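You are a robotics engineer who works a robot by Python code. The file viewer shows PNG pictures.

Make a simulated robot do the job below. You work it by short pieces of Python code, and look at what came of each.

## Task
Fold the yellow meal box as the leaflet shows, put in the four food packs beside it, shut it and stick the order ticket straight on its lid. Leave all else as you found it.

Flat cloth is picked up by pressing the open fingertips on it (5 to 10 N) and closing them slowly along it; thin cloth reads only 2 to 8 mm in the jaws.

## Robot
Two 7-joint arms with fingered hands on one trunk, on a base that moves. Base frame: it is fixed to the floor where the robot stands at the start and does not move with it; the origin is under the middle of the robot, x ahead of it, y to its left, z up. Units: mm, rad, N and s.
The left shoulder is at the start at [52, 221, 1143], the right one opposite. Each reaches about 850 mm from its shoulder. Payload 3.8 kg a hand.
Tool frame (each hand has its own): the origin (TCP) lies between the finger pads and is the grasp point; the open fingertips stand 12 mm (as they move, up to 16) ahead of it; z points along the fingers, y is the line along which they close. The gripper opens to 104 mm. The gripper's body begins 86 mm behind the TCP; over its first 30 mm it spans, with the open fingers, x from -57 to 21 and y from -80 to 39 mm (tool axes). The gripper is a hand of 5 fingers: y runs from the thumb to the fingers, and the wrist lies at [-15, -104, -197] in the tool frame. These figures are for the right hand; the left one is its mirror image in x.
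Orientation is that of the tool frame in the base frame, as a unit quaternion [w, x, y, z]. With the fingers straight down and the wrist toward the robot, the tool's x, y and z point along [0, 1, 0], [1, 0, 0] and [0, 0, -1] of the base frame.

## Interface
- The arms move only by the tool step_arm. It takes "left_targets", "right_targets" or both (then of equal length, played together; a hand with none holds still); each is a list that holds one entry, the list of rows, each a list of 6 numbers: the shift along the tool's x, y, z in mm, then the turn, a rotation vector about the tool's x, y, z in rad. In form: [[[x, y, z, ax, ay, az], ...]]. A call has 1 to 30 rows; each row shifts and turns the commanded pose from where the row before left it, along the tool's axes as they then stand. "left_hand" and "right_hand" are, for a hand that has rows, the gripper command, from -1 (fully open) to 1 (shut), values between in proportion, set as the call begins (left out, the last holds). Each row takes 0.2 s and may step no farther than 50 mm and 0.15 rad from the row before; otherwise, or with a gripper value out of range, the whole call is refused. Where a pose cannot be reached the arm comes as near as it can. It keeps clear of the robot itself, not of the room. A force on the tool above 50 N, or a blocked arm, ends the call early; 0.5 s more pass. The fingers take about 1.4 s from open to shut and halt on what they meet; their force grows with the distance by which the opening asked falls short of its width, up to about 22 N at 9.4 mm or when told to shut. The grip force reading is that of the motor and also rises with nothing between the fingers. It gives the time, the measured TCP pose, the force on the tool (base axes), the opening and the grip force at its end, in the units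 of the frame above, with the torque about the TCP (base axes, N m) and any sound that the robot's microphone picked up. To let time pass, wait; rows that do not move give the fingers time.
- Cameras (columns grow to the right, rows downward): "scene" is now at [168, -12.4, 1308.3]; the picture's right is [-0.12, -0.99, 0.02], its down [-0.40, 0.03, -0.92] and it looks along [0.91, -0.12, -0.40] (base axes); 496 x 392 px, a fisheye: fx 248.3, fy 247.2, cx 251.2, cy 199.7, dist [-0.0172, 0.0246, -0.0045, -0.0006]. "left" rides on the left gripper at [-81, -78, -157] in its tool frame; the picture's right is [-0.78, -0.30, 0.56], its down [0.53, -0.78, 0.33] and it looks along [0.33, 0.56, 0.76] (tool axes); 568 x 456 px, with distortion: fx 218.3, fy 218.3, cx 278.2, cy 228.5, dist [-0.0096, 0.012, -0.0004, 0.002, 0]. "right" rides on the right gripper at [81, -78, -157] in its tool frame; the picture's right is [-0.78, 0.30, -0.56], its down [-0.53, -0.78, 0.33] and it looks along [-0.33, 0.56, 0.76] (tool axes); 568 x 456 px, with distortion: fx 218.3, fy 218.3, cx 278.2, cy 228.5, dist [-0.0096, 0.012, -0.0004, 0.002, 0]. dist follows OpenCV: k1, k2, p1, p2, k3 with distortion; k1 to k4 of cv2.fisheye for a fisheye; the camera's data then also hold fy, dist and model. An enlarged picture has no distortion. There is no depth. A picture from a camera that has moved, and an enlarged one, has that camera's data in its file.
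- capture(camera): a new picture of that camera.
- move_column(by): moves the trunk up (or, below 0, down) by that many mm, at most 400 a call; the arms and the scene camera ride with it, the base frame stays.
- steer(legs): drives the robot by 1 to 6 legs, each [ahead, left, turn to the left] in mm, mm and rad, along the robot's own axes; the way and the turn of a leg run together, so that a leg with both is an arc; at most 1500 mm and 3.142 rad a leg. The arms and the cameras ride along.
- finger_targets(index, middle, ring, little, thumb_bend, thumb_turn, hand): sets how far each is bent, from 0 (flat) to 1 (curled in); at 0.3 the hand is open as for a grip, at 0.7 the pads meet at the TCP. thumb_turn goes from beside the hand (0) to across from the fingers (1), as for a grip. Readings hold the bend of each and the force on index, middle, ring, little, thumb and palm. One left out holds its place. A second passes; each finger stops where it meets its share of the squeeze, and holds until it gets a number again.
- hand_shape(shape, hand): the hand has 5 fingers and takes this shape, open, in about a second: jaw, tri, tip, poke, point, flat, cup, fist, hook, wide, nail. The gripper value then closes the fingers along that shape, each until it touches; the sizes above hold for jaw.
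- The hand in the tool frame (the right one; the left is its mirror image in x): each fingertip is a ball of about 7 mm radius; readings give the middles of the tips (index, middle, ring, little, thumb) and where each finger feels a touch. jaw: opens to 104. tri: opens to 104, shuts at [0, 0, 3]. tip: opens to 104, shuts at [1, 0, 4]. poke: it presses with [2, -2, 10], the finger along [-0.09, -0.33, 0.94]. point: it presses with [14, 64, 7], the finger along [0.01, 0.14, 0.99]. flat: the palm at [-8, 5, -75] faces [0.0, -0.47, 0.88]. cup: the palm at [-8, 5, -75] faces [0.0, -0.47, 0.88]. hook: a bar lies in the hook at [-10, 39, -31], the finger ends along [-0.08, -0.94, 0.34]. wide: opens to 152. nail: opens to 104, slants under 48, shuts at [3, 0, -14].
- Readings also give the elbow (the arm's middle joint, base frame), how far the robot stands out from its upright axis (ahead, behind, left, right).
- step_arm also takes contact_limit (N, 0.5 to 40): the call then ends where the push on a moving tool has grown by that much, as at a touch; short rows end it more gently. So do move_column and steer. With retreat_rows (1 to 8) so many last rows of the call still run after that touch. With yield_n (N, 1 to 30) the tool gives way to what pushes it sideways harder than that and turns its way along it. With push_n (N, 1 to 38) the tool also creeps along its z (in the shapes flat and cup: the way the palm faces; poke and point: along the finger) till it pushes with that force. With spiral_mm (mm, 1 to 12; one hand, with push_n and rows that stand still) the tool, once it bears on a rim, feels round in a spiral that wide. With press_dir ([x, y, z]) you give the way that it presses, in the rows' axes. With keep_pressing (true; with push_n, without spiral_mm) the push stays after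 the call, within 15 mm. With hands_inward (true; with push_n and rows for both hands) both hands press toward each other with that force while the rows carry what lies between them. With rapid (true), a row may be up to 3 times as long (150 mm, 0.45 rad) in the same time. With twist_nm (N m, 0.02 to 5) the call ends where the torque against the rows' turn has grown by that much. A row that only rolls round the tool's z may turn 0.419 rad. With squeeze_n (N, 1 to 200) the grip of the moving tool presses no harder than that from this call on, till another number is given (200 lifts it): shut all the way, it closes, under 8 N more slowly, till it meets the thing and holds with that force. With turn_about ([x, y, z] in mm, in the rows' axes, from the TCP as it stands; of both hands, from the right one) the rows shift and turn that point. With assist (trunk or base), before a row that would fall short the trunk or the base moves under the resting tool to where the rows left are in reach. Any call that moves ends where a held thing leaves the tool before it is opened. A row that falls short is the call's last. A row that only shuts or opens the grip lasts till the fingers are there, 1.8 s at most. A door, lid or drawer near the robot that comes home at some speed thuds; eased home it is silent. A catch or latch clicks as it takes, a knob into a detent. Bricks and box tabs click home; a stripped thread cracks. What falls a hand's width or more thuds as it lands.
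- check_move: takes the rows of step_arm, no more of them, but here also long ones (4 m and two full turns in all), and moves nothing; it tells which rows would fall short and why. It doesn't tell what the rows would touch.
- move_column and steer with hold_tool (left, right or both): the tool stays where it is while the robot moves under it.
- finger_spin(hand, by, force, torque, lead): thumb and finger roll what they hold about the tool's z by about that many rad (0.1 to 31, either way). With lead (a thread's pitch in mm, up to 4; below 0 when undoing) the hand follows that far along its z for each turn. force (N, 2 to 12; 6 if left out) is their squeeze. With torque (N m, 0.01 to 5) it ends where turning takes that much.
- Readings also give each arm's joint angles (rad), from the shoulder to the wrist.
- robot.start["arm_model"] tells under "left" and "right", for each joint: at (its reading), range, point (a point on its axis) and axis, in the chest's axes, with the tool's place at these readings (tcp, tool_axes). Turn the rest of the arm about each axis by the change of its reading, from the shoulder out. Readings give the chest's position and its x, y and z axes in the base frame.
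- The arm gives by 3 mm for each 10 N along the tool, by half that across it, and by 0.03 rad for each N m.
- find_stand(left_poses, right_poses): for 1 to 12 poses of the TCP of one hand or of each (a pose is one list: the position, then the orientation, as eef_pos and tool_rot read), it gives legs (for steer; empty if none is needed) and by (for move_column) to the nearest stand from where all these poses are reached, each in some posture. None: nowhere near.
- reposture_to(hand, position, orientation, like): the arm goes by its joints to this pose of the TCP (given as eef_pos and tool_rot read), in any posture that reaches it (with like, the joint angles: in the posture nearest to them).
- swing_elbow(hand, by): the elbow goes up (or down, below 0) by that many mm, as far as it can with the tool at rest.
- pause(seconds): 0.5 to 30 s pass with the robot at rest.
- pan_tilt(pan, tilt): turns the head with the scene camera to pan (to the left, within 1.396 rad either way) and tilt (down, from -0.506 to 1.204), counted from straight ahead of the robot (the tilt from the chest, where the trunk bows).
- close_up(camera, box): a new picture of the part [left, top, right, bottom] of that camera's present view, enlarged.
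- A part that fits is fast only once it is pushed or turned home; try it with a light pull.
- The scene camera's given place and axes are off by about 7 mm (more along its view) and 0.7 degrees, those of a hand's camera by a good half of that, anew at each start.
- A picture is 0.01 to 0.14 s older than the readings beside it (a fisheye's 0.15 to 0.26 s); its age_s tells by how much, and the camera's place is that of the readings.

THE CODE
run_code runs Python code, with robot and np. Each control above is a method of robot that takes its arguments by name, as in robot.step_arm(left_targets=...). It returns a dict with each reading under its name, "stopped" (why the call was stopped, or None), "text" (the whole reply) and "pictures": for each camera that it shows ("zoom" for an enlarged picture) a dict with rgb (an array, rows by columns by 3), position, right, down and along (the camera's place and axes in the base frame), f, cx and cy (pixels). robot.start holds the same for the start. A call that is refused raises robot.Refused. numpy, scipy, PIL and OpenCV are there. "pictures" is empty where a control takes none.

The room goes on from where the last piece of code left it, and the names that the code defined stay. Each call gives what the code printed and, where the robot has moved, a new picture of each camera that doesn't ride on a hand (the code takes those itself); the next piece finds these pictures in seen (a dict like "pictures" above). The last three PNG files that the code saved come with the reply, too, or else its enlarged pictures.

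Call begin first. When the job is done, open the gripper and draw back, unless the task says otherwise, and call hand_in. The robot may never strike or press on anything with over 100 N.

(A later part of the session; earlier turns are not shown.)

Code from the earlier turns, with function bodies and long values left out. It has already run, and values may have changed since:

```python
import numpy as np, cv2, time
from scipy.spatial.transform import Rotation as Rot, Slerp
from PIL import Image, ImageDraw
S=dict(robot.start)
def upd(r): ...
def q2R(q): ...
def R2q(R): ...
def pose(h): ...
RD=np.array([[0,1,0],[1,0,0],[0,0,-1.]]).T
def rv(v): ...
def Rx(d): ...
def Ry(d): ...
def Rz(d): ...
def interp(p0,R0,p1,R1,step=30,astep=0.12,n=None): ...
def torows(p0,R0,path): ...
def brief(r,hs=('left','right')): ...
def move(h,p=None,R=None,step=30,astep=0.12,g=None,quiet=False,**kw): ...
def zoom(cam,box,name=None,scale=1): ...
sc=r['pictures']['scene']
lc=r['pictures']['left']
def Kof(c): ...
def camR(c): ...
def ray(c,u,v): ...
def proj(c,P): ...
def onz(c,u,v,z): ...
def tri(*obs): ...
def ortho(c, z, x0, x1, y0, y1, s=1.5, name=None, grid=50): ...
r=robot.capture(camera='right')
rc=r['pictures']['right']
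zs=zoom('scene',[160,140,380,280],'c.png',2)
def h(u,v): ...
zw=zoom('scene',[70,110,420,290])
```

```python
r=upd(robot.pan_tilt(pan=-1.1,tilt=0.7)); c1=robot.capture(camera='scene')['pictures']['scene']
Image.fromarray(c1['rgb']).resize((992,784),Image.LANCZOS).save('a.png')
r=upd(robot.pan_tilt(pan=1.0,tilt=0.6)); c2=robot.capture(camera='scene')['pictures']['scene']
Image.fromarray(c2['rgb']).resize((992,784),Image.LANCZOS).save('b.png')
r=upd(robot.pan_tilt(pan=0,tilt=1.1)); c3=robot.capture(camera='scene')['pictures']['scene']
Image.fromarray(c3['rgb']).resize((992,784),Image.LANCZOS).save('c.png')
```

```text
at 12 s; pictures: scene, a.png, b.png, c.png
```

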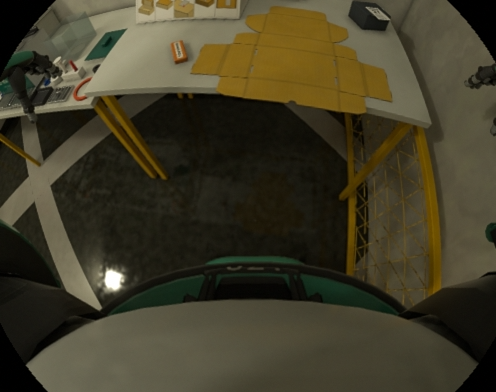

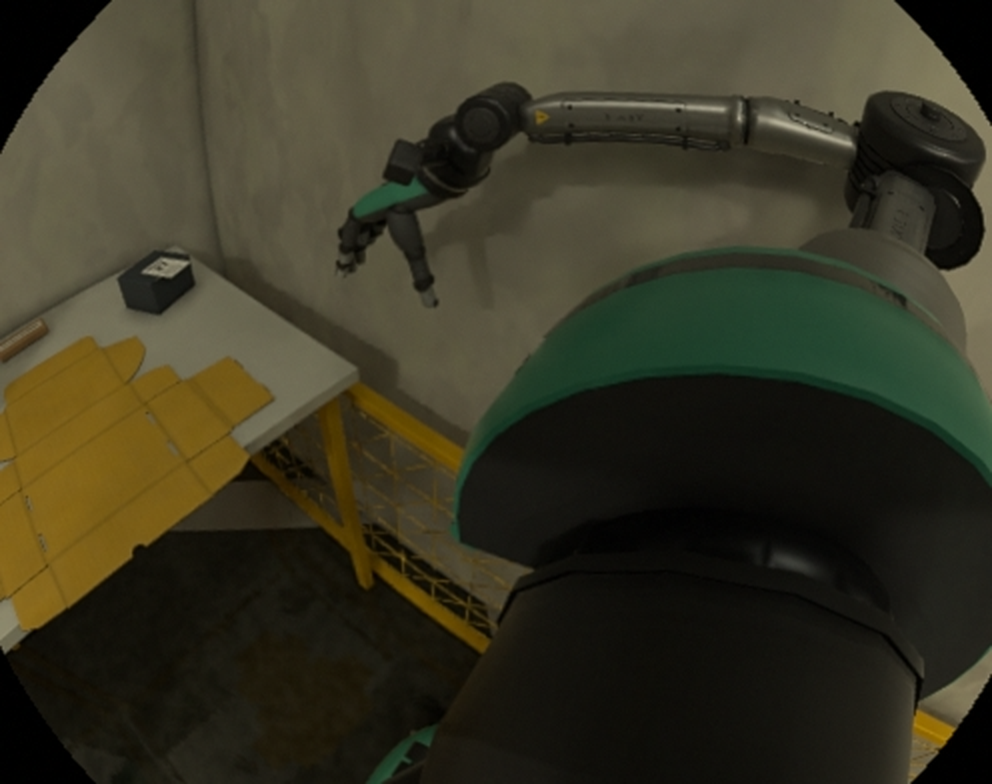

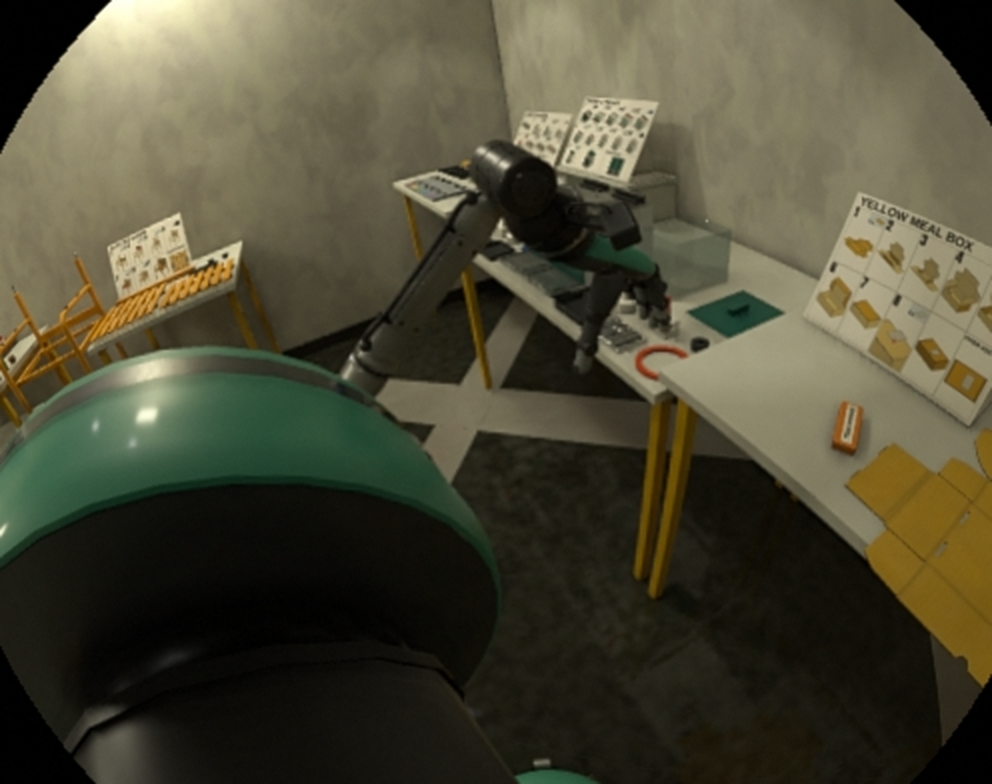

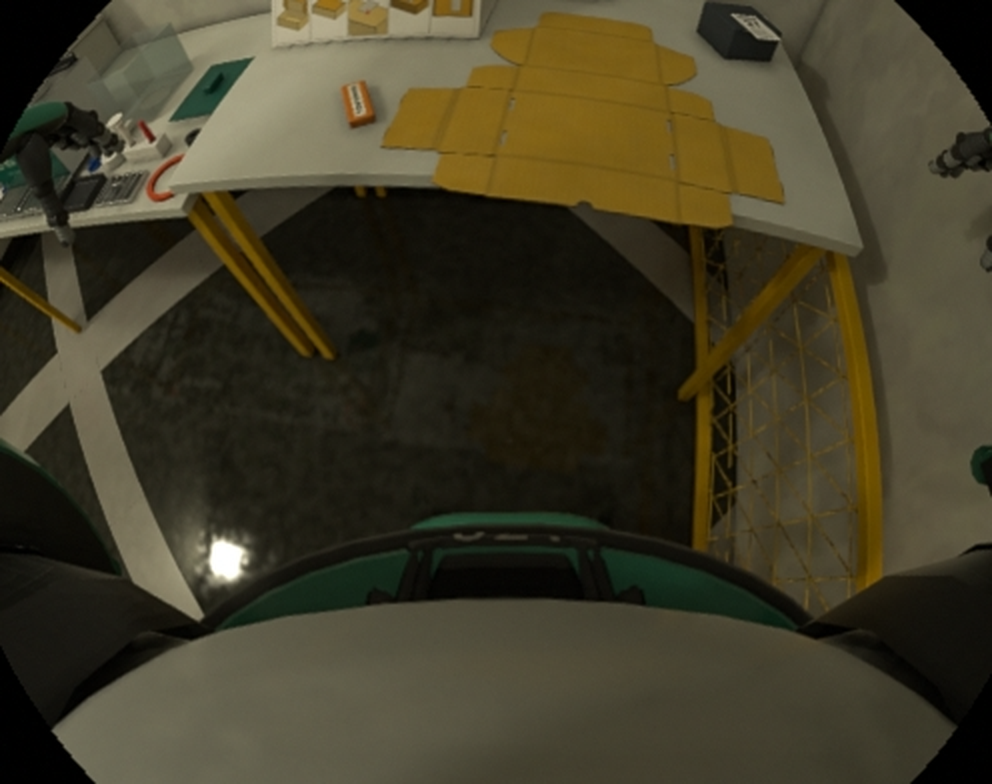

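```python
for uv in [(737,490),(735,400),(728,260)]: print('wall base',onz(c3,*h(*uv),80))
print('leg',onz(c3,*h(684,398),0))
for uv in [(838,270),(860,400),(870,560)]: print('rail',onz(c3,*h(*uv),700))
print('table FR',onz(c3,*h(862,247),776),onz(c1,*h(357,370),776),onz(rc,*h(520,514),776))
print('table FL',onz(c3,*h(172,188),776),onz(c2,*h(661,369),776))
# wall corner: vertical line
for c,uv in [(c1,(205,130)),(c1,(220,240)),(rc,(1120,10)),(rc,(720,285))]:
    o,d=ray(c,*h(*uv)); print(o,d,np.degrees(np.arctan2(d[1],d[0])), [ (x, round(o[1]+d[1]/d[0]*(x-o[0]))) for x in (1200,1250,1300)])
print(S['right_elbow'],S['stands out'])
```

```text
wall base [ 271.985 -594.403   80.   ]
wall base [ 514.016 -620.491   80.   ]
wall base [ 968.931 -691.436   80.   ]
leg [ 547.002 -502.116    0.   ]
rail [ 522.74  -530.021  700.   ]
rail [ 305.087 -501.537  700.   ]
rail [  83.758 -479.234  700.   ]
table FR [ 515.533 -523.413  776.   ] [ 498.733 -505.08   776.   ] [ 515.751 -520.108  776.   ]
table FL [630.051 513.8   776.   ] [661.069 532.302 776.   ]
[ 103.   -81.2 1275.3] [ 0.84  -0.506 -0.194] -31.06010399538749 [(1200, -742), (1250, -772), (1300, -802)]
[ 103.   -81.2 1275.3] [ 0.786 -0.472 -0.399] -30.987633475479463 [(1200, -740), (1250, -770), (1300, -800)]
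[ 322.3 -368.6 1158.8] [ 0.903 -0.41   0.13 ] -24.42995666387709 [(1200, -767), (1250, -790), (1300, -813)]
[ 322.3 -368.6 1158.8] [ 0.855 -0.362 -0.371] -22.91633987942114 [(1200, -740), (1250, -761), (1300, -782)]
[-26.5, -477.8, 1263.7] [505.0, 316.0, 537.0, 543.0]
at 12 s; pictures: none, as the robot has not moved
```

```python
r=upd(robot.swing_elbow(hand='right',by=-200)); print(S['right_elbow'],S['stands out'],r['stopped'])
r=move('right',[420,-300,1000]); print(S['right_elbow'],S['stands out'],S['right_joint angles'])
r=move('left',[420,300,1000]); print(S['left_elbow'],S['stands out'],S['left_joint angles'])
```

```text
[-7.3, -498.7, 1064.6] [506.0, 316.0, 537.0, 561.0] None
t=16.3 stopped=None
 right p=[420.3, -300.6, 1000.4] q=[0.0, 0.707, 0.707, -0.001] F=[0.4, -0.2, 0.0] w=103.8 gf=0.0 ff=[0.0, 0.1, 0.0, 0.0, 0.1, 0.1]
[60.8, -510.7, 1130.6] [506.0, 316.0, 538.0, 583.0] [2.468, 1.66, -2.101, 2.389, -1.897, 1.293, -2.363]
t=17.7 stopped=None
 left p=[420.7, 299.6, 1001.4] q=[-0.001, 0.707, 0.707, 0.001] F=[-0.3, 0.5, 0.7] w=103.8 gf=0.2 ff=[0.0, 0.0, 0.2, 0.1, 0.0, 0.1]
[109.8, 468.2, 996.2] [497.0, 316.0, 549.0, 583.0] [0.326, 0.991, 0.206, 2.386, 0.986, -1.733, 0.567]
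at 18 s; pictures: scene
```

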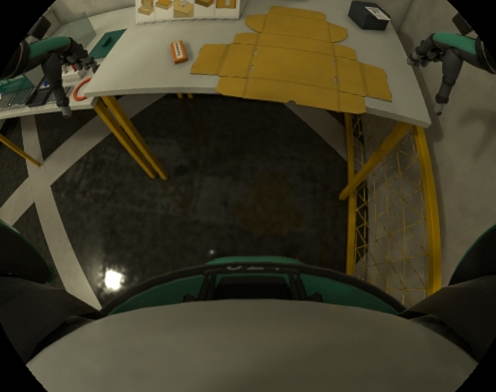

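```python
r=upd(robot.steer(legs=[[0,90,0],[180,0,-0.118]])); print(r['stopped'],S['robot x, y, heading'],S['stands out']); brief(r)
r=upd(robot.pan_tilt(pan=0,tilt=0.7))
AM=robot.start['arm_model']
def fk(h,q,full=False):
    m=AM[h]; T=np.eye(4); pts=[];axs=[]
    for i in range(7):
        a=np.array(m['axis'][i]);a/=np.linalg.norm(a); p=np.array(m['point'][i])
        pts.append(T[:3,:3]@p+T[:3,3]); axs.append(T[:3,:3]@a)
        R=rv(a*(q[i]-m['at'][i])); M=np.eye(4); M[:3,:3]=R; M[:3,3]=p-R@p; T=T@M
    p=T[:3,:3]@np.array(m['tcp'])+T[:3,3]; R=T[:3,:3]@np.array(m['tool_axes']).T
    return (p,R,np.array(pts),np.array(axs)) if full else (p,R)
def chest(): return np.array(S['chest position']),np.array(S['chest axes']).T
for hd in('left','right'):
    p,R=fk(hd,S[hd+'_joint angles']); c,C=chest(); print(C@p+c,pose(hd)[0],Rot.from_matrix((C@R).T@pose(hd)[1]).as_rotvec())
    p,R,pts,axs=fk(hd,np.zeros(7),True); print(p,R,pts,axs,sep='\n')
```

```text
None [176.4, 79.8, -0.118] [496.0, 366.0, 549.0, 583.0]
t=20.5 stopped=None
 left p=[630.5, 329.1, 1001.0] q=[0.0, 0.747, 0.665, 0.0] F=[0.1, -0.7, 0.8] w=103.8 gf=0.0 ff=[0.0, 0.0, 0.0, 0.1, 0.0, 0.0]
 right p=[557.6, -266.4, 1000.9] q=[0.001, 0.748, 0.664, 0.0] F=[-0.2, 0.3, 0.3] w=103.8 gf=0.0 ff=[0.2, 0.1, 0.1, 0.0, 0.0, 0.0]
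[ 631.514  328.064 1001.452] [ 633.5  329.  1001.6] [ 0.001 -0.001 -0.001]
[   4.513  206.218 -840.169]
[[-0.     0.799 -0.602]
 [ 1.     0.    -0.   ]
 [-0.    -0.602 -0.799]]
[[  39.7    152.2      0.2  ]
 [  39.705  221.2      0.198]
 [  39.746  221.162  -87.365]
 [  69.321  221.161 -291.778]
 [  39.769  221.191 -396.738]
 [  39.779  221.133 -619.775]
 [  39.796  221.245 -674.79 ]]
[[ 0. -1.  0.]
 [ 1.  0.  0.]
 [-0. -0.  1.]
 [ 0. -1. -0.]
 [-0. -0.  1.]
 [ 0. -1. -0.]
 [-0. -0.  1.]]
[ 558.805 -266.526 1000.29 ] [ 560.2 -265.5 1000.5] [-0.002 -0.001  0.003]
[   4.745 -206.309 -840.157]
[[ 0.     0.799 -0.601]
 [ 1.    -0.    -0.   ]
 [-0.    -0.601 -0.799]]
[[  39.7   -152.       0.2  ]
 [  39.696 -221.       0.201]
 [  39.701 -221.067  -87.428]
 [  69.408 -221.087 -291.803]
 [  39.879 -221.122 -396.767]
 [  39.974 -221.162 -619.824]
 [  40.    -221.19  -674.767]]
[[ 0. -1.  0.]
 [-1.  0. -0.]
 [ 0. -0. -1.]
 [-0. -1.  0.]
 [ 0. -0. -1.]
 [-0. -1.  0.]
 [ 0. -0. -1.]]
at 22 s; pictures: scene
```

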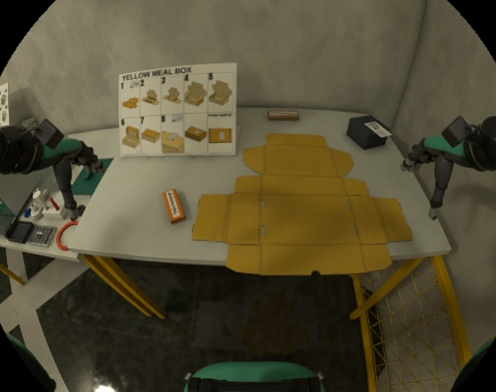

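```python
print(S['left_joint angles'],S['right_joint angles'],S['robot x, y, heading'])
HD=S['robot x, y, heading'][2]
RW=rv([0,0,HD])
p,R=pose('right')
try:
    r=upd(robot.reposture_to(hand='right',position=[560,-240,1020],orientation=R2q(RW@RD),like=[0.33,0.99,0.2,2.38,0.99,-1.73,0.57]))
    brief(r); print(S['right_joint angles'],S['right_elbow'],S['stands out'])
except robot.Refused as e: print('REF',e)
```

```text
[0.325, 0.99, 0.209, 2.384, 0.986, -1.731, 0.564] [2.466, 1.663, -2.101, 2.393, -1.897, 1.293, -2.363] [176.3, 79.9, -0.118]
t=26.7 stopped=None
 left p=[633.7, 329.0, 1001.5] q=[0.0, 0.747, 0.665, 0.0] F=[0.3, 1.0, -0.2] w=103.8 gf=0.1 ff=[0.1, 0.0, 0.0, 0.0, 0.0, 0.0]
 right p=[559.1, -240.2, 1019.1] q=[-0.001, 0.748, 0.664, 0.0] F=[-0.2, -0.2, 0.3] w=103.9 gf=0.2 ff=[0.1, 0.0, 0.0, 0.0, 0.0, 0.0]
[0.469, 1.182, 0.047, 2.414, 1.11, -1.66, 0.75] [237.8, -419.3, 1052.4] [497.0, 366.0, 549.0, 571.0]
at 27 s; pictures: scene
```

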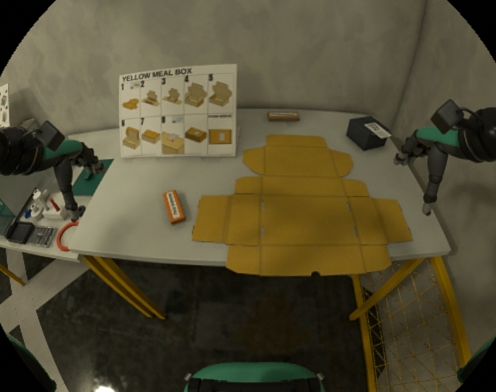

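```python
def Rt(yaw=0,pitch=0,roll=0,base=None):
    # yaw about vertical (deg, in work frame), pitch: fingers swung forward (deg), roll: about forward axis
    B=RW if base is None else base
    return B@Rz(yaw)@Rx(roll)@Ry(-pitch)@RD
def cap(cam): 
    c=robot.capture(camera=cam)['pictures'][cam]; c['cam']=cam; return c
def zoom(cam,box,name=None,scale=1):
    r=robot.close_up(camera=cam,box=list(map(float,box))); z=r['pictures']['zoom']; z['cam']=cam
    if name:
        im=Image.fromarray(z['rgb'])
        if scale!=1: im=im.resize((int(im.width*scale),int(im.height*scale)),Image.LANCZOS)
        im.save(name)
    return z
def chk(h,p,R):
    p0,R0=pose(h); t=robot.check_move(**{h+'_targets':[torows(p0,R0,[(np.array(p,float),R)])]})['text']; return t
for hd,p,R in [('right',[620,-240,1000],Rt(35,10)),('right',[700,-200,930],Rt(60,10)),('right',[640,-50,930],Rt(10,10)),('right',[680,-300,900],Rt(80,0)),('left',[620,100,1000],Rt(-45,10)),('left',[700,50,930],Rt(-70,10)),('left',[620,-100,930],Rt(-20,10))]:
    print(hd,p,chk(hd,p,R).split('\n')[0])
```

```text
right [620, -240, 1000] every row is in reach
right [700, -200, 930] every row is in reach
right [640, -50, 930] every row is in reach
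right [680, -300, 900] every row is in reach
left [620, 100, 1000] every row is in reach
left [700, 50, 930] every row is in reach
left [620, -100, 930] every row is in reach
at 27 s; pictures: scene
```

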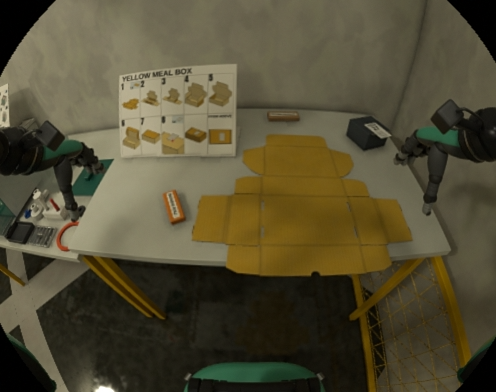

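```python
def b2(u,v): return np.array([1250-v/1.4,250-u/1.4,778.])
FE=np.array([b2(*uv) for uv in [(357,834),(375,720),(680,882),(698,767),(493,1008),(122,845),(154,647),(907,960),(937,758),(837,457),(340,390),(280,652),(815,725),(240,875),(778,953)]])
views=[]
def collect(cam,half=45):
    c=cap(cam); H,W=c['rgb'].shape[:2]; zs={}
    uv=proj(c,FE); X=(FE-c['position'])@camR(c)
    for i,(u,v) in enumerate(uv):
        if X[i,2]>0 and X[i,2]/np.linalg.norm(X[i])>0.55 and 20<u<W-20 and 20<v<H-20:
            u0=np.clip(u-half,0,W-2*half); v0=np.clip(v-half*.8,0,H-2*half*.8)
            zs[i]=zoom(cam,[u0,v0,u0+2*half,v0+1.6*half])
    views.append((cam,c,zs,dict(S))); return c
t0=time.time()
collect('scene',40); print(time.time()-t0)
for p,R in [([620,-240,1000],Rt(35,10)),([700,-200,930],Rt(60,10)),([680,-300,900],Rt(75,0)),([640,-50,930],Rt(10,10)),([600,-200,900],Rt(20,-15))]:
    r=move('right',p,R,quiet=True); upd(robot.pause(seconds=0.5)); collect('right'); print(r['stopped'],S['right_elbow'],S['stands out'],len(views[-1][2]),time.time()-t0)
r=move('right',[560,-300,1000],Rt(0,10))
im=np.vstack([np.hstack([views[1][1]['rgb'],views[2][1]['rgb']]),np.hstack([views[3][1]['rgb'],views[4][1]['rgb']])]); Image.fromarray(im).save('a.png')
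Image.new('RGB',(8,8)).save('b.png');Image.new('RGB',(8,8)).save('c.png')
```

```text
7.617778778076172
None [239.5, -401.5, 1007.2] [555.0, 366.0, 549.0, 552.0] 14 14.333191394805908
None [325.7, -357.6, 980.0] [622.0, 366.0, 549.0, 495.0] 11 19.713597297668457
None [341.8, -367.7, 1011.7] [609.0, 366.0, 549.0, 496.0] 15 26.40088129043579
None [340.0, -296.7, 930.4] [548.0, 366.0, 549.0, 421.0] 13 33.633700132369995
None [296.5, -368.0, 970.7] [535.0, 366.0, 549.0, 509.0] 13 40.687575578689575
t=39.1 stopped=None
 right p=[559.9, -300.4, 1000.9] q=[0.065, 0.745, 0.661, 0.061] F=[-1.3, -0.3, -0.4] w=103.9 gf=0.1 ff=[0.1, 0.2, 0.1, 0.0, 0.1, 0.0]
at 39 s; pictures: scene, a.png, b.png, c.png
```

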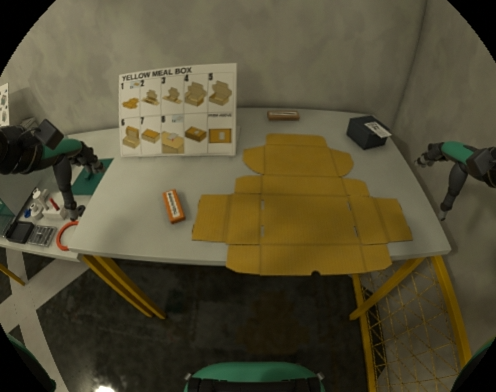

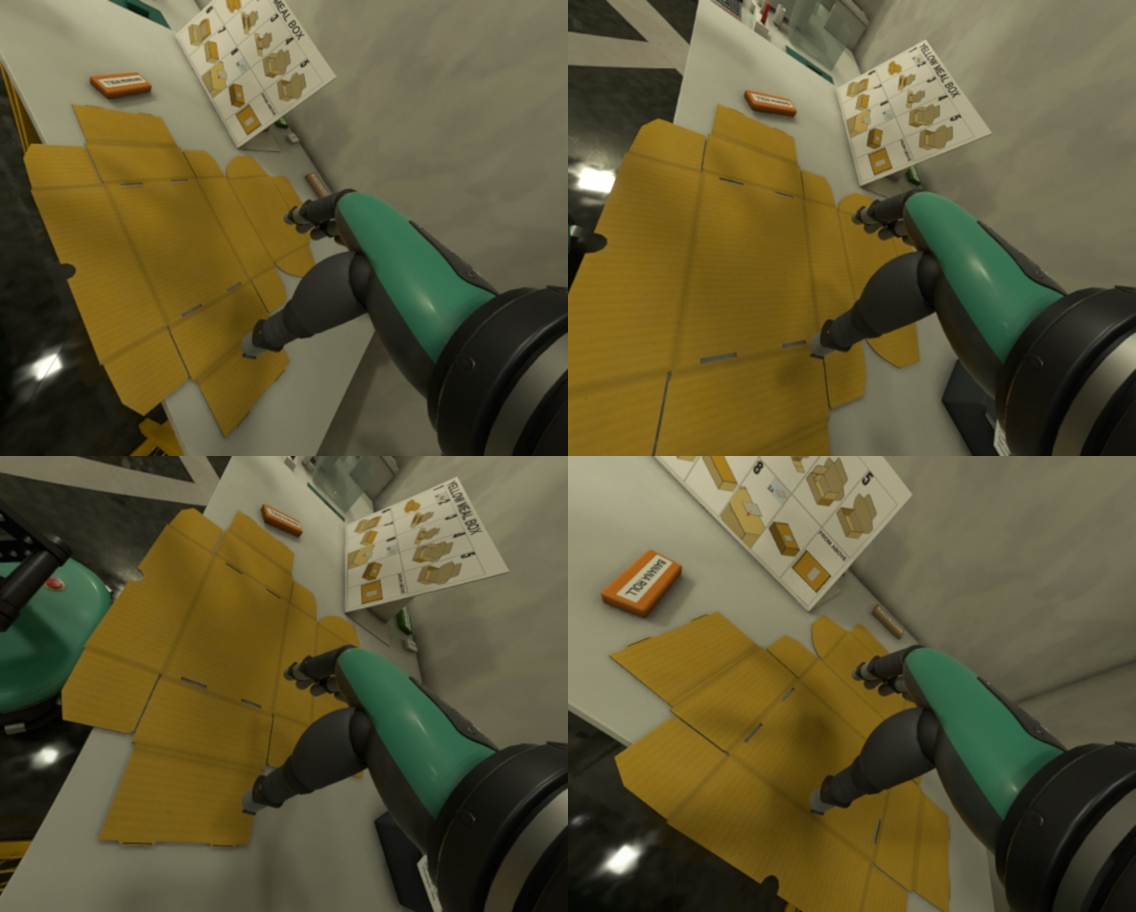

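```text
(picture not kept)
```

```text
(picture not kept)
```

```python
for p,R in [([620,100,1000],Rt(-45,10)),([700,50,930],Rt(-70,10)),([620,-80,930],Rt(-20,10)),([620,20,900],Rt(-30,-15)),([680,120,880],Rt(-75,15))]:
    r=move('left',p,R,quiet=True); upd(robot.pause(seconds=0.5)); collect('left'); print(r['stopped'],S['left_elbow'],len(views[-1][2]))
r=move('left',[600,330,1000],Rt(0,10))
for pan,tilt in [(-0.4,0.9),(-0.7,0.5),(0.1,1.0),(-0.3,0.65)]:
    upd(robot.pan_tilt(pan=pan,tilt=tilt)); upd(robot.pause(seconds=0.5)); collect('scene',40)
im=np.vstack([np.hstack([views[6][1]['rgb'],views[7][1]['rgb']]),np.hstack([views[8][1]['rgb'],views[10][1]['rgb']])]); Image.fromarray(im).save('a.png')
def patch(c,P,z=778,half=20,s=4):
    return np.array(ortho(c,z,P[0]-half,P[0]+half,P[1]-half,P[1]+half,s=s,grid=0))
sheet=np.zeros((len(views)*80,len(FE)*80,3),np.uint8)
for j,(cam,c,zs,_) in enumerate(views):
    for i,z in zs.items(): sheet[j*80:j*80+80,i*80:i*80+80]=patch(z,FE[i],half=25,s=1.6)
Image.fromarray(sheet).save('b.png')
```

```text
None [433.7, 447.9, 967.7] 15
None [466.4, 392.9, 966.7] 15
None [467.4, 277.5, 942.9] 14
None [486.3, 337.6, 972.9] 11
None [414.1, 458.5, 958.4] 15
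t=52.7 stopped=None
 left p=[620.0, 284.7, 972.8] q=[0.085, 0.832, 0.545, 0.048] F=[0.2, -0.6, -0.2] w=103.8 gf=0.1 ff=[0.0, 0.1, 0.0, 0.0, 0.0, 0.1]
at 60 s; pictures: scene, a.png, b.png
```

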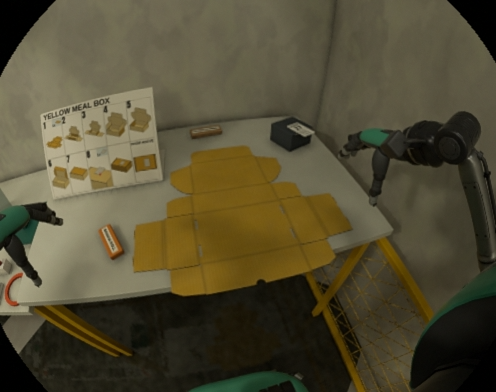

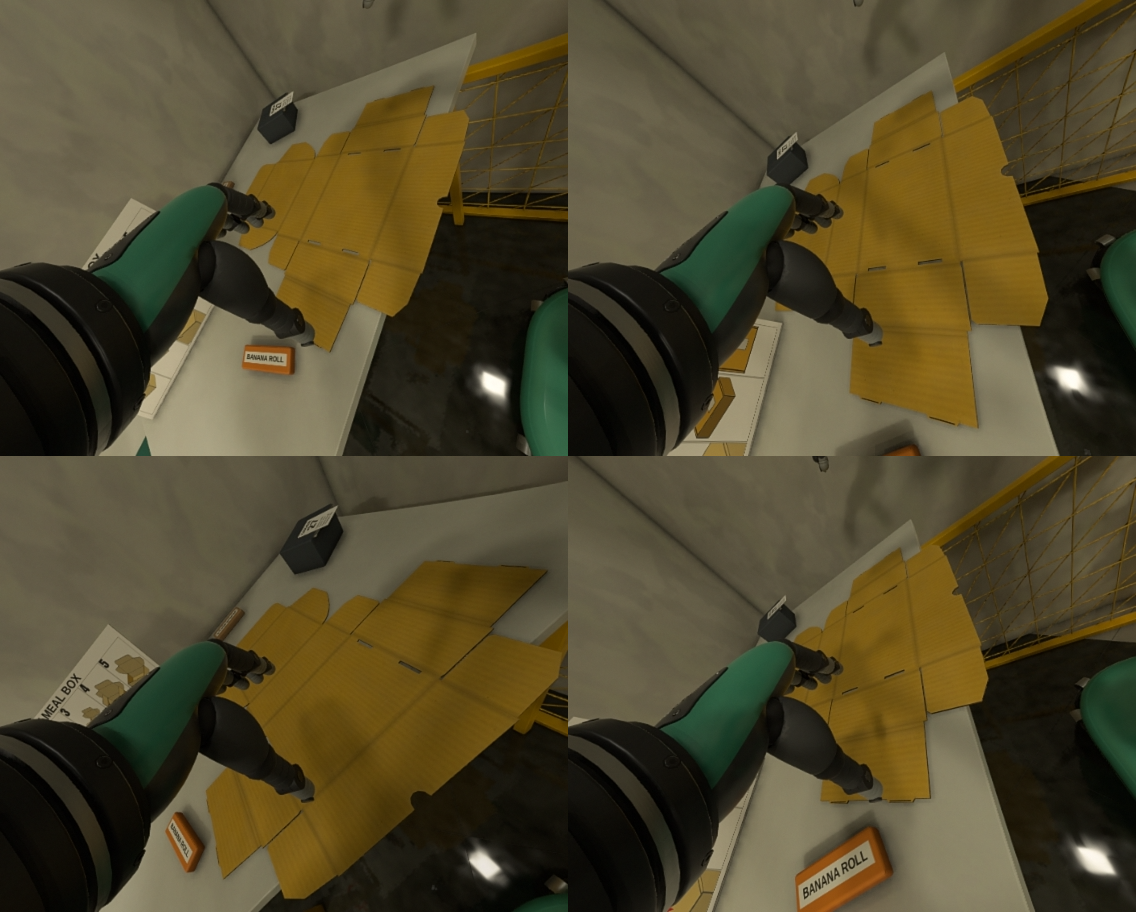

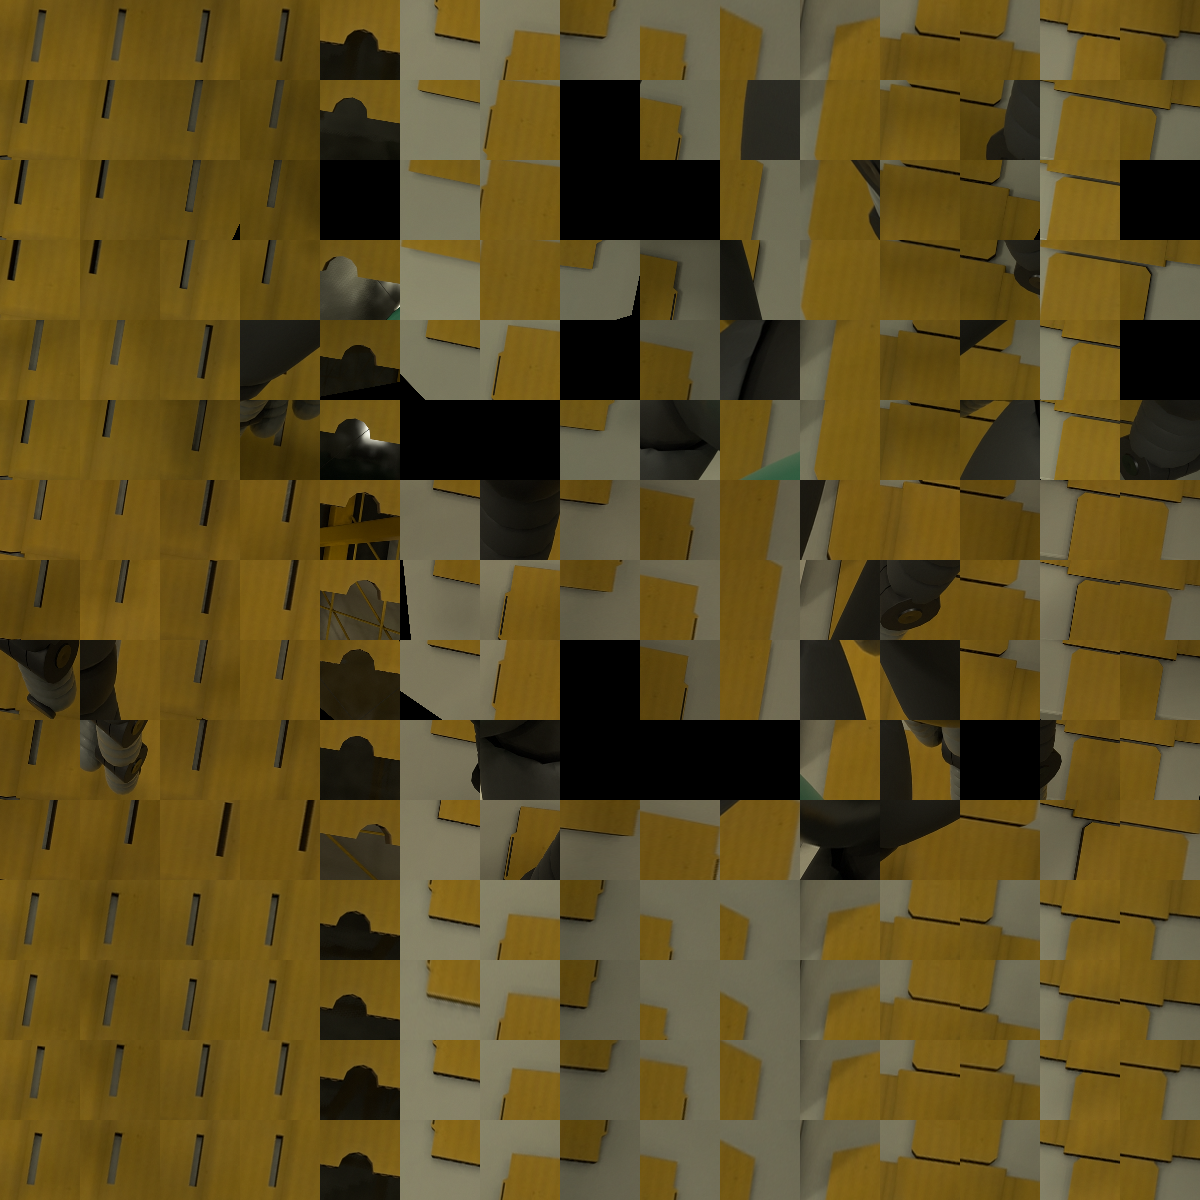

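```python
print(r['text'][:600])
from scipy.optimize import least_squares
from scipy import ndimage as ndi
def ymask(im):
    im=im.astype(float); s=im.sum(2)+30
    return np.clip(((im[...,0]-im[...,2])/s-0.12)/0.2,0,1)
ZT=785
obs=[]
ref=views[0]
HH=35;SS=4
sheet=np.zeros((len(views)*70,len(FE)*70,3),np.uint8)
def P2(P,u,v,half=HH): return np.array([P[0]+half-(v+.5)/SS,P[1]+half-(u+.5)/SS,ZT])
refT={}
for j,(cam,c,zs,_) in enumerate(views):
    for i,z in zs.items():
        im=patch(z,FE[i],z=ZT,half=HH,s=SS); m=ymask(im); uv=None
        if i<4:
            lab,n=ndi.label(m<0.5)
            for k in range(1,n+1):
                vv,uu=np.nonzero(lab==k)
                if 80*16<len(vv)<220*16 and 26*4<np.ptp(vv)<36*4 and np.ptp(uu)<13*4 and vv.min()>0: uv=(uu.mean(),vv.mean())
        elif i in (4,5,6,7,8,9,10):
            if j==0:
                cc=np.array([HH*SS,HH*SS])
                if i!=4:
                    g=cv2.goodFeaturesToTrack(cv2.GaussianBlur(m.astype(np.float32),(0,0),3),1,0.01,10,blockSize=25,mask=(np.hypot(*(np.mgrid[:2*HH*SS,:2*HH*SS]-HH*SS))<60).astype(np.uint8))[0,0]; cc=g.round().astype(int)
                refT[i]=m[cc[1]-40:cc[1]+40,cc[0]-40:cc[0]+40].astype(np.float32)
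            res=cv2.matchTemplate(m.astype(np.float32),refT[i],cv2.TM_SQDIFF)/6400
            mn,_,loc,_=cv2.minMaxLoc(res)
            if mn<0.012 and im[loc[1]:loc[1]+80,loc[0]:loc[0]+80].sum(2).min()>0: uv=(loc[0]+40,loc[1]+40)
        if uv is not None:
            P=P2(FE[i],*uv); obs.append((j,i,proj(z,P)[0],z))
            cv2.circle(im,(int(uv[0]),int(uv[1])),7,(255,0,0),-1)
        sheet[j*70:j*70+70,i*70:i*70+70]=cv2.resize(im,(70,70),interpolation=cv2.INTER_AREA)
Image.fromarray(sheet).save('b.png'); print(len(obs))
CAL={k:np.zeros(6) for k in('scene','left','right')}
def corr(c,x):
    R=camR(c); R2=R@rv(x[:3]); d=dict(c); d['right'],d['down'],d['along']=R2.T; d['position']=np.array(c['position'])+R@x[3:]; return d
ids=sorted(set(o[1] for o in obs))
def resid(x):
    cal=dict(zip(('scene','left','right'),x[:18].reshape(3,6))); P=x[18:].reshape(-1,3); out=[]
    for j,i,uv,z in obs:
        cz=corr(z,cal[z['cam']]); o,d=ray(cz,*uv); v=P[ids.index(i)]-o; e=v-d*(v@d); out+=list(e/0.6)
    for k,s in(('scene',1.),('left',.6),('right',.6)): out+=list(cal[k][:3]/(0.009*s))+list(cal[k][3:]/(5*s))
    return np.array(out)
x0=np.r_[np.zeros(18),np.c_[FE[ids][:,:2],np.full(len(ids),ZT)].ravel()]
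sol=least_squares(resid,x0,loss='soft_l1',x_scale=np.r_[np.tile([.01]*3+[5]*3,3),np.full(3*len(ids),5)])
print(sol.x[:18].reshape(3,6)); print(ids); print(sol.x[18:].reshape(-1,3))
e=np.linalg.norm(sol.fun[:-18].reshape(-1,3),axis=1)*.6
for j in range(len(views)): print(j,views[j][0],np.array([e[k] for k,o in enumerate(obs) if o[0]==j]).round(1))
```

```text
time: 52.7
left_eef_pos: [620.0, 284.7, 972.8]
left_tool_rot: [0.085, 0.832, 0.545, 0.048]
left_contact_force: [0.2, -0.6, -0.2]
left_moment: [0.02, 0.02, -0.01]
left_width: 103.8
left_grasp_force: 0.1
left_shape: jaw
left_bend: [0.3, 0.3, 0.3, 0.3, 0.3, 0.97]
left_finger forces: [0.0, 0.1, 0.0, 0.0, 0.0, 0.1]
left_fingertips: [[-5.8, 58.2, 3.0], [11.1, 58.5, 3.9], [27.9, 60.3, 0.7], [43.4, 57.1, -19.4], [0.0, -59.1, 1.8]]
left_joint angles: [-0.215, 1.108, 0.492, 2.512, 1.061, -1.187, 0.415]
left_elbow: [269.8, 561.2, 1024.9]
left hand out of reach, approached as far as the arm can: row 9 (ro
122
[[ 0.012 -0.01   0.007  0.101 -0.4    1.808]
 [-0.007  0.004 -0.005 -0.22   3.333 -2.667]
 [ 0.001 -0.006 -0.007 -2.515 -2.003  3.365]]
[0, 1, 2, 3, 4, 5, 6, 7, 8, 9, 10]
[[ 663.42     1.643  782.238]
 [ 746.069  -11.248  782.226]
 [ 627.353 -228.789  782.328]
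 [ 710.019 -241.808  782.067]
 [ 530.367  -91.269  802.471]
 [ 659.537  169.218  782.192]
 [ 800.711  146.891  782.462]
 [ 572.778 -387.678  782.326]
 [ 713.404 -409.349  782.571]
 [ 934.322 -338.895  783.249]
 [ 990.055   13.334  782.18 ]]
0 scene [0.2 0.3 0.2 0.2 0.  0.2 0.2 0.1 0.3 0.2 0.4]
1 right [ 0.2  0.5  0.5  0.7  0.4  0.4  0.5 10.9  0.7]
2 right [0.9 1.  0.4 0.6 1.  1.3 0.3 1.4]
3 right [0.3 0.2 0.3 0.2 0.4 0.2 0.3 0.4]
4 right [0.8 0.9 0.5 0.6 0.6 0.8 1.2]
5 right [0.7 0.6 0.8 0.7 0.2 0.4]
6 left [0.9 0.9 1.3 1.2 0.8 0.7 1.  0.8 1. ]
7 left [1.  1.  1.3 1.2 0.6 1.  1.3 0.8]
8 left [2.2 2.4 2.6 2.2 3. ]
9 left [1.1 0.7 0.6 1.3 1. ]
10 left [0.2 0.7 0.6 0.6 1.7 1.4 1.8]
11 scene [0.2 0.1 0.1 0.1 0.3 0.2 0.2 0.1 0.4 0.2]
12 scene [0.1 0.  0.1 0.1 0.1 0.3 0.2 0.4 0.2 0.2]
13 scene [0.2 0.1 0.2 0.2 0.1 0.1 0.5 0.1 0.2]
14 scene [0.1 0.  0.2 0.  0.1 0.4 0.1 0.3 0.1 0.2]
at 60 s; pictures: b.png
```

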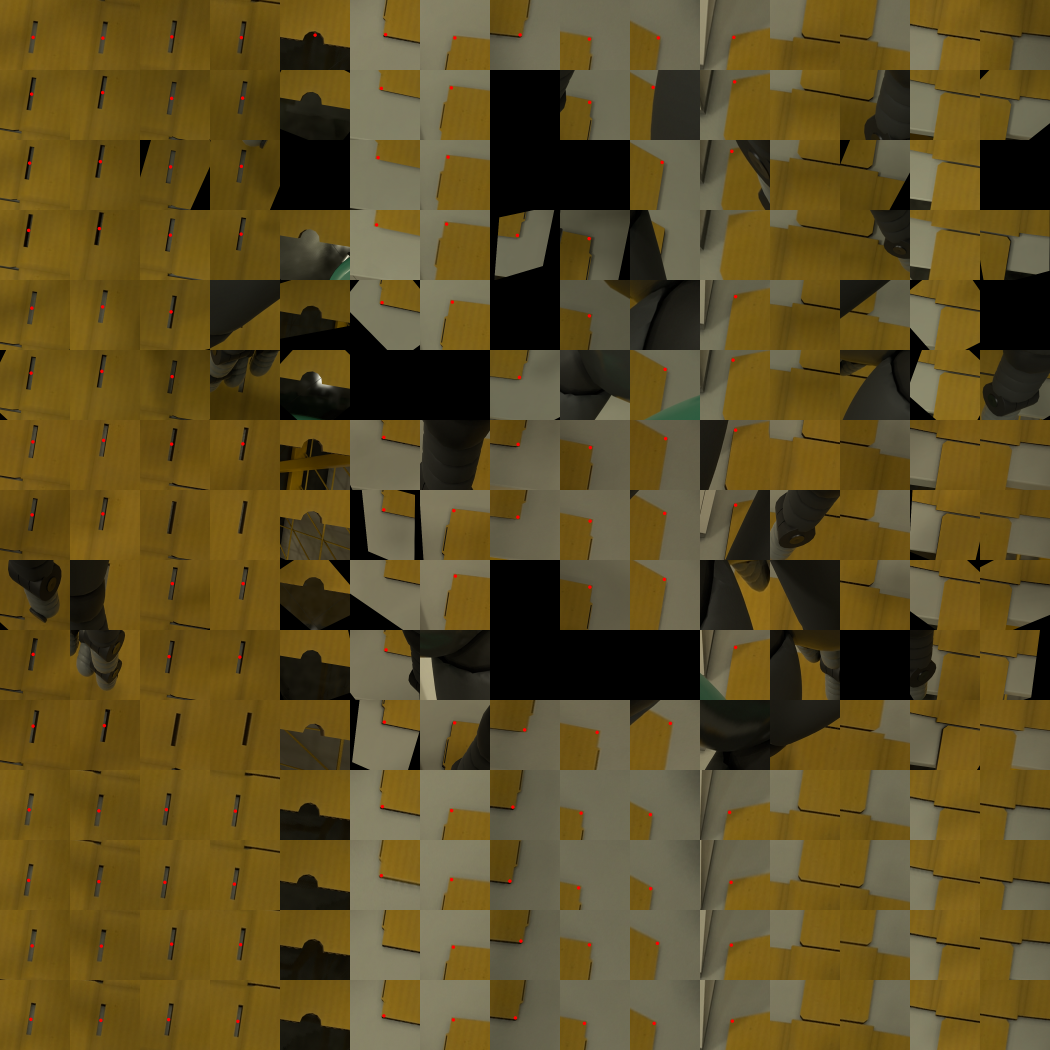

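```python
CAL=dict(zip(('scene','left','right'),sol.x[:18].reshape(3,6)))
PF=sol.x[18:].reshape(-1,3)
def cap(cam,name=None,scale=2):
    c=robot.capture(camera=cam)['pictures'][cam]; c['cam']=cam
    if name: save(c['rgb'],name,scale)
    return corr(c,CAL[cam])
def save(a,name,scale=1):
    im=Image.fromarray(a) if isinstance(a,np.ndarray) else a
    if scale!=1: im=im.resize((int(im.width*scale),int(im.height*scale)),Image.LANCZOS)
    im.save(name)
def zoom(cam,box,name=None,scale=1):
    r=robot.close_up(camera=cam,box=list(map(float,box))); z=r['pictures']['zoom']; z['cam']=cam
    if name: save(z['rgb'],name,scale)
    return corr(z,CAL[cam])
BO=PF[:4].mean(0); d=(PF[0]+PF[1]-PF[2]-PF[3]); BA=np.arctan2(d[1],d[0])-np.pi/2
BO[2]=779.3
print(BO,np.degrees(BA),np.linalg.norm(d)/2)
RB=rv([0,0,BA])
# work frame W: fixed, origin at the blank's first floor centre on the table top
WO=BO.copy(); RW=RB.copy()
def W(x,y=None,z=None):
    v=np.array(x if y is None else [x,y,z],float); return v@RW.T+WO
def toW(P): return (np.array(P,float)-WO)@RW
def orthoW(c,z,x0,x1,y0,y1,s=1.5,name=None,grid=50):
    d=dict(c); d['position']=toW(c['position'])
    for k in('right','down','along'): d[k]=RW.T@c[k]
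    return ortho(d,z,x0,x1,y0,y1,s,name,grid)
def zoomW(cam,pts,name=None,scale=2,pad=8):
    c=cap(cam); uv=proj(c,W(np.array(pts,float))); H,Wd=c['rgb'].shape[:2]
    lo=np.maximum(uv.min(0)-pad,0); hi=np.minimum(uv.max(0)+pad,[Wd,H])
    return zoom(cam,[lo[0],lo[1],hi[0],hi[1]],name,scale)
z1=zoomW('scene',[[-160,-300,0],[-160,20,0],[160,-300,0],[160,20,0]])
orthoW(z1,3,-170,170,-310,30,s=3,name='a.png',grid=20)
z2=zoomW('scene',[[390,-210,0],[390,40,0],[60,-210,0],[60,40,0]])
orthoW(z2,3,60,400,-230,110,s=3,name='b.png',grid=20)
z3=zoomW('scene',[[-160,300,0],[-160,-20,0],[160,300,0],[160,-20,0]])
orthoW(z3,3,-170,170,-30,310,s=3,name='c.png',grid=20)
print(toW(PF))
```

```text
[ 686.715 -120.05   779.3  ] -8.891300207647761 233.2997379592065
[[ -41.824  116.631    2.938]
 [  41.824  116.669    2.926]
 [ -41.843 -116.607    3.028]
 [  41.843 -116.693    2.767]
 [-158.918    4.27    23.171]
 [ -71.561  281.592    2.892]
 [  71.368  281.353    3.162]
 [ -71.203 -282.021    3.026]
 [  71.082 -281.697    3.271]
 [ 278.456 -177.944    3.949]
 [ 279.078  178.666    2.88 ]]
at 60 s; pictures: a.png, b.png, c.png
```

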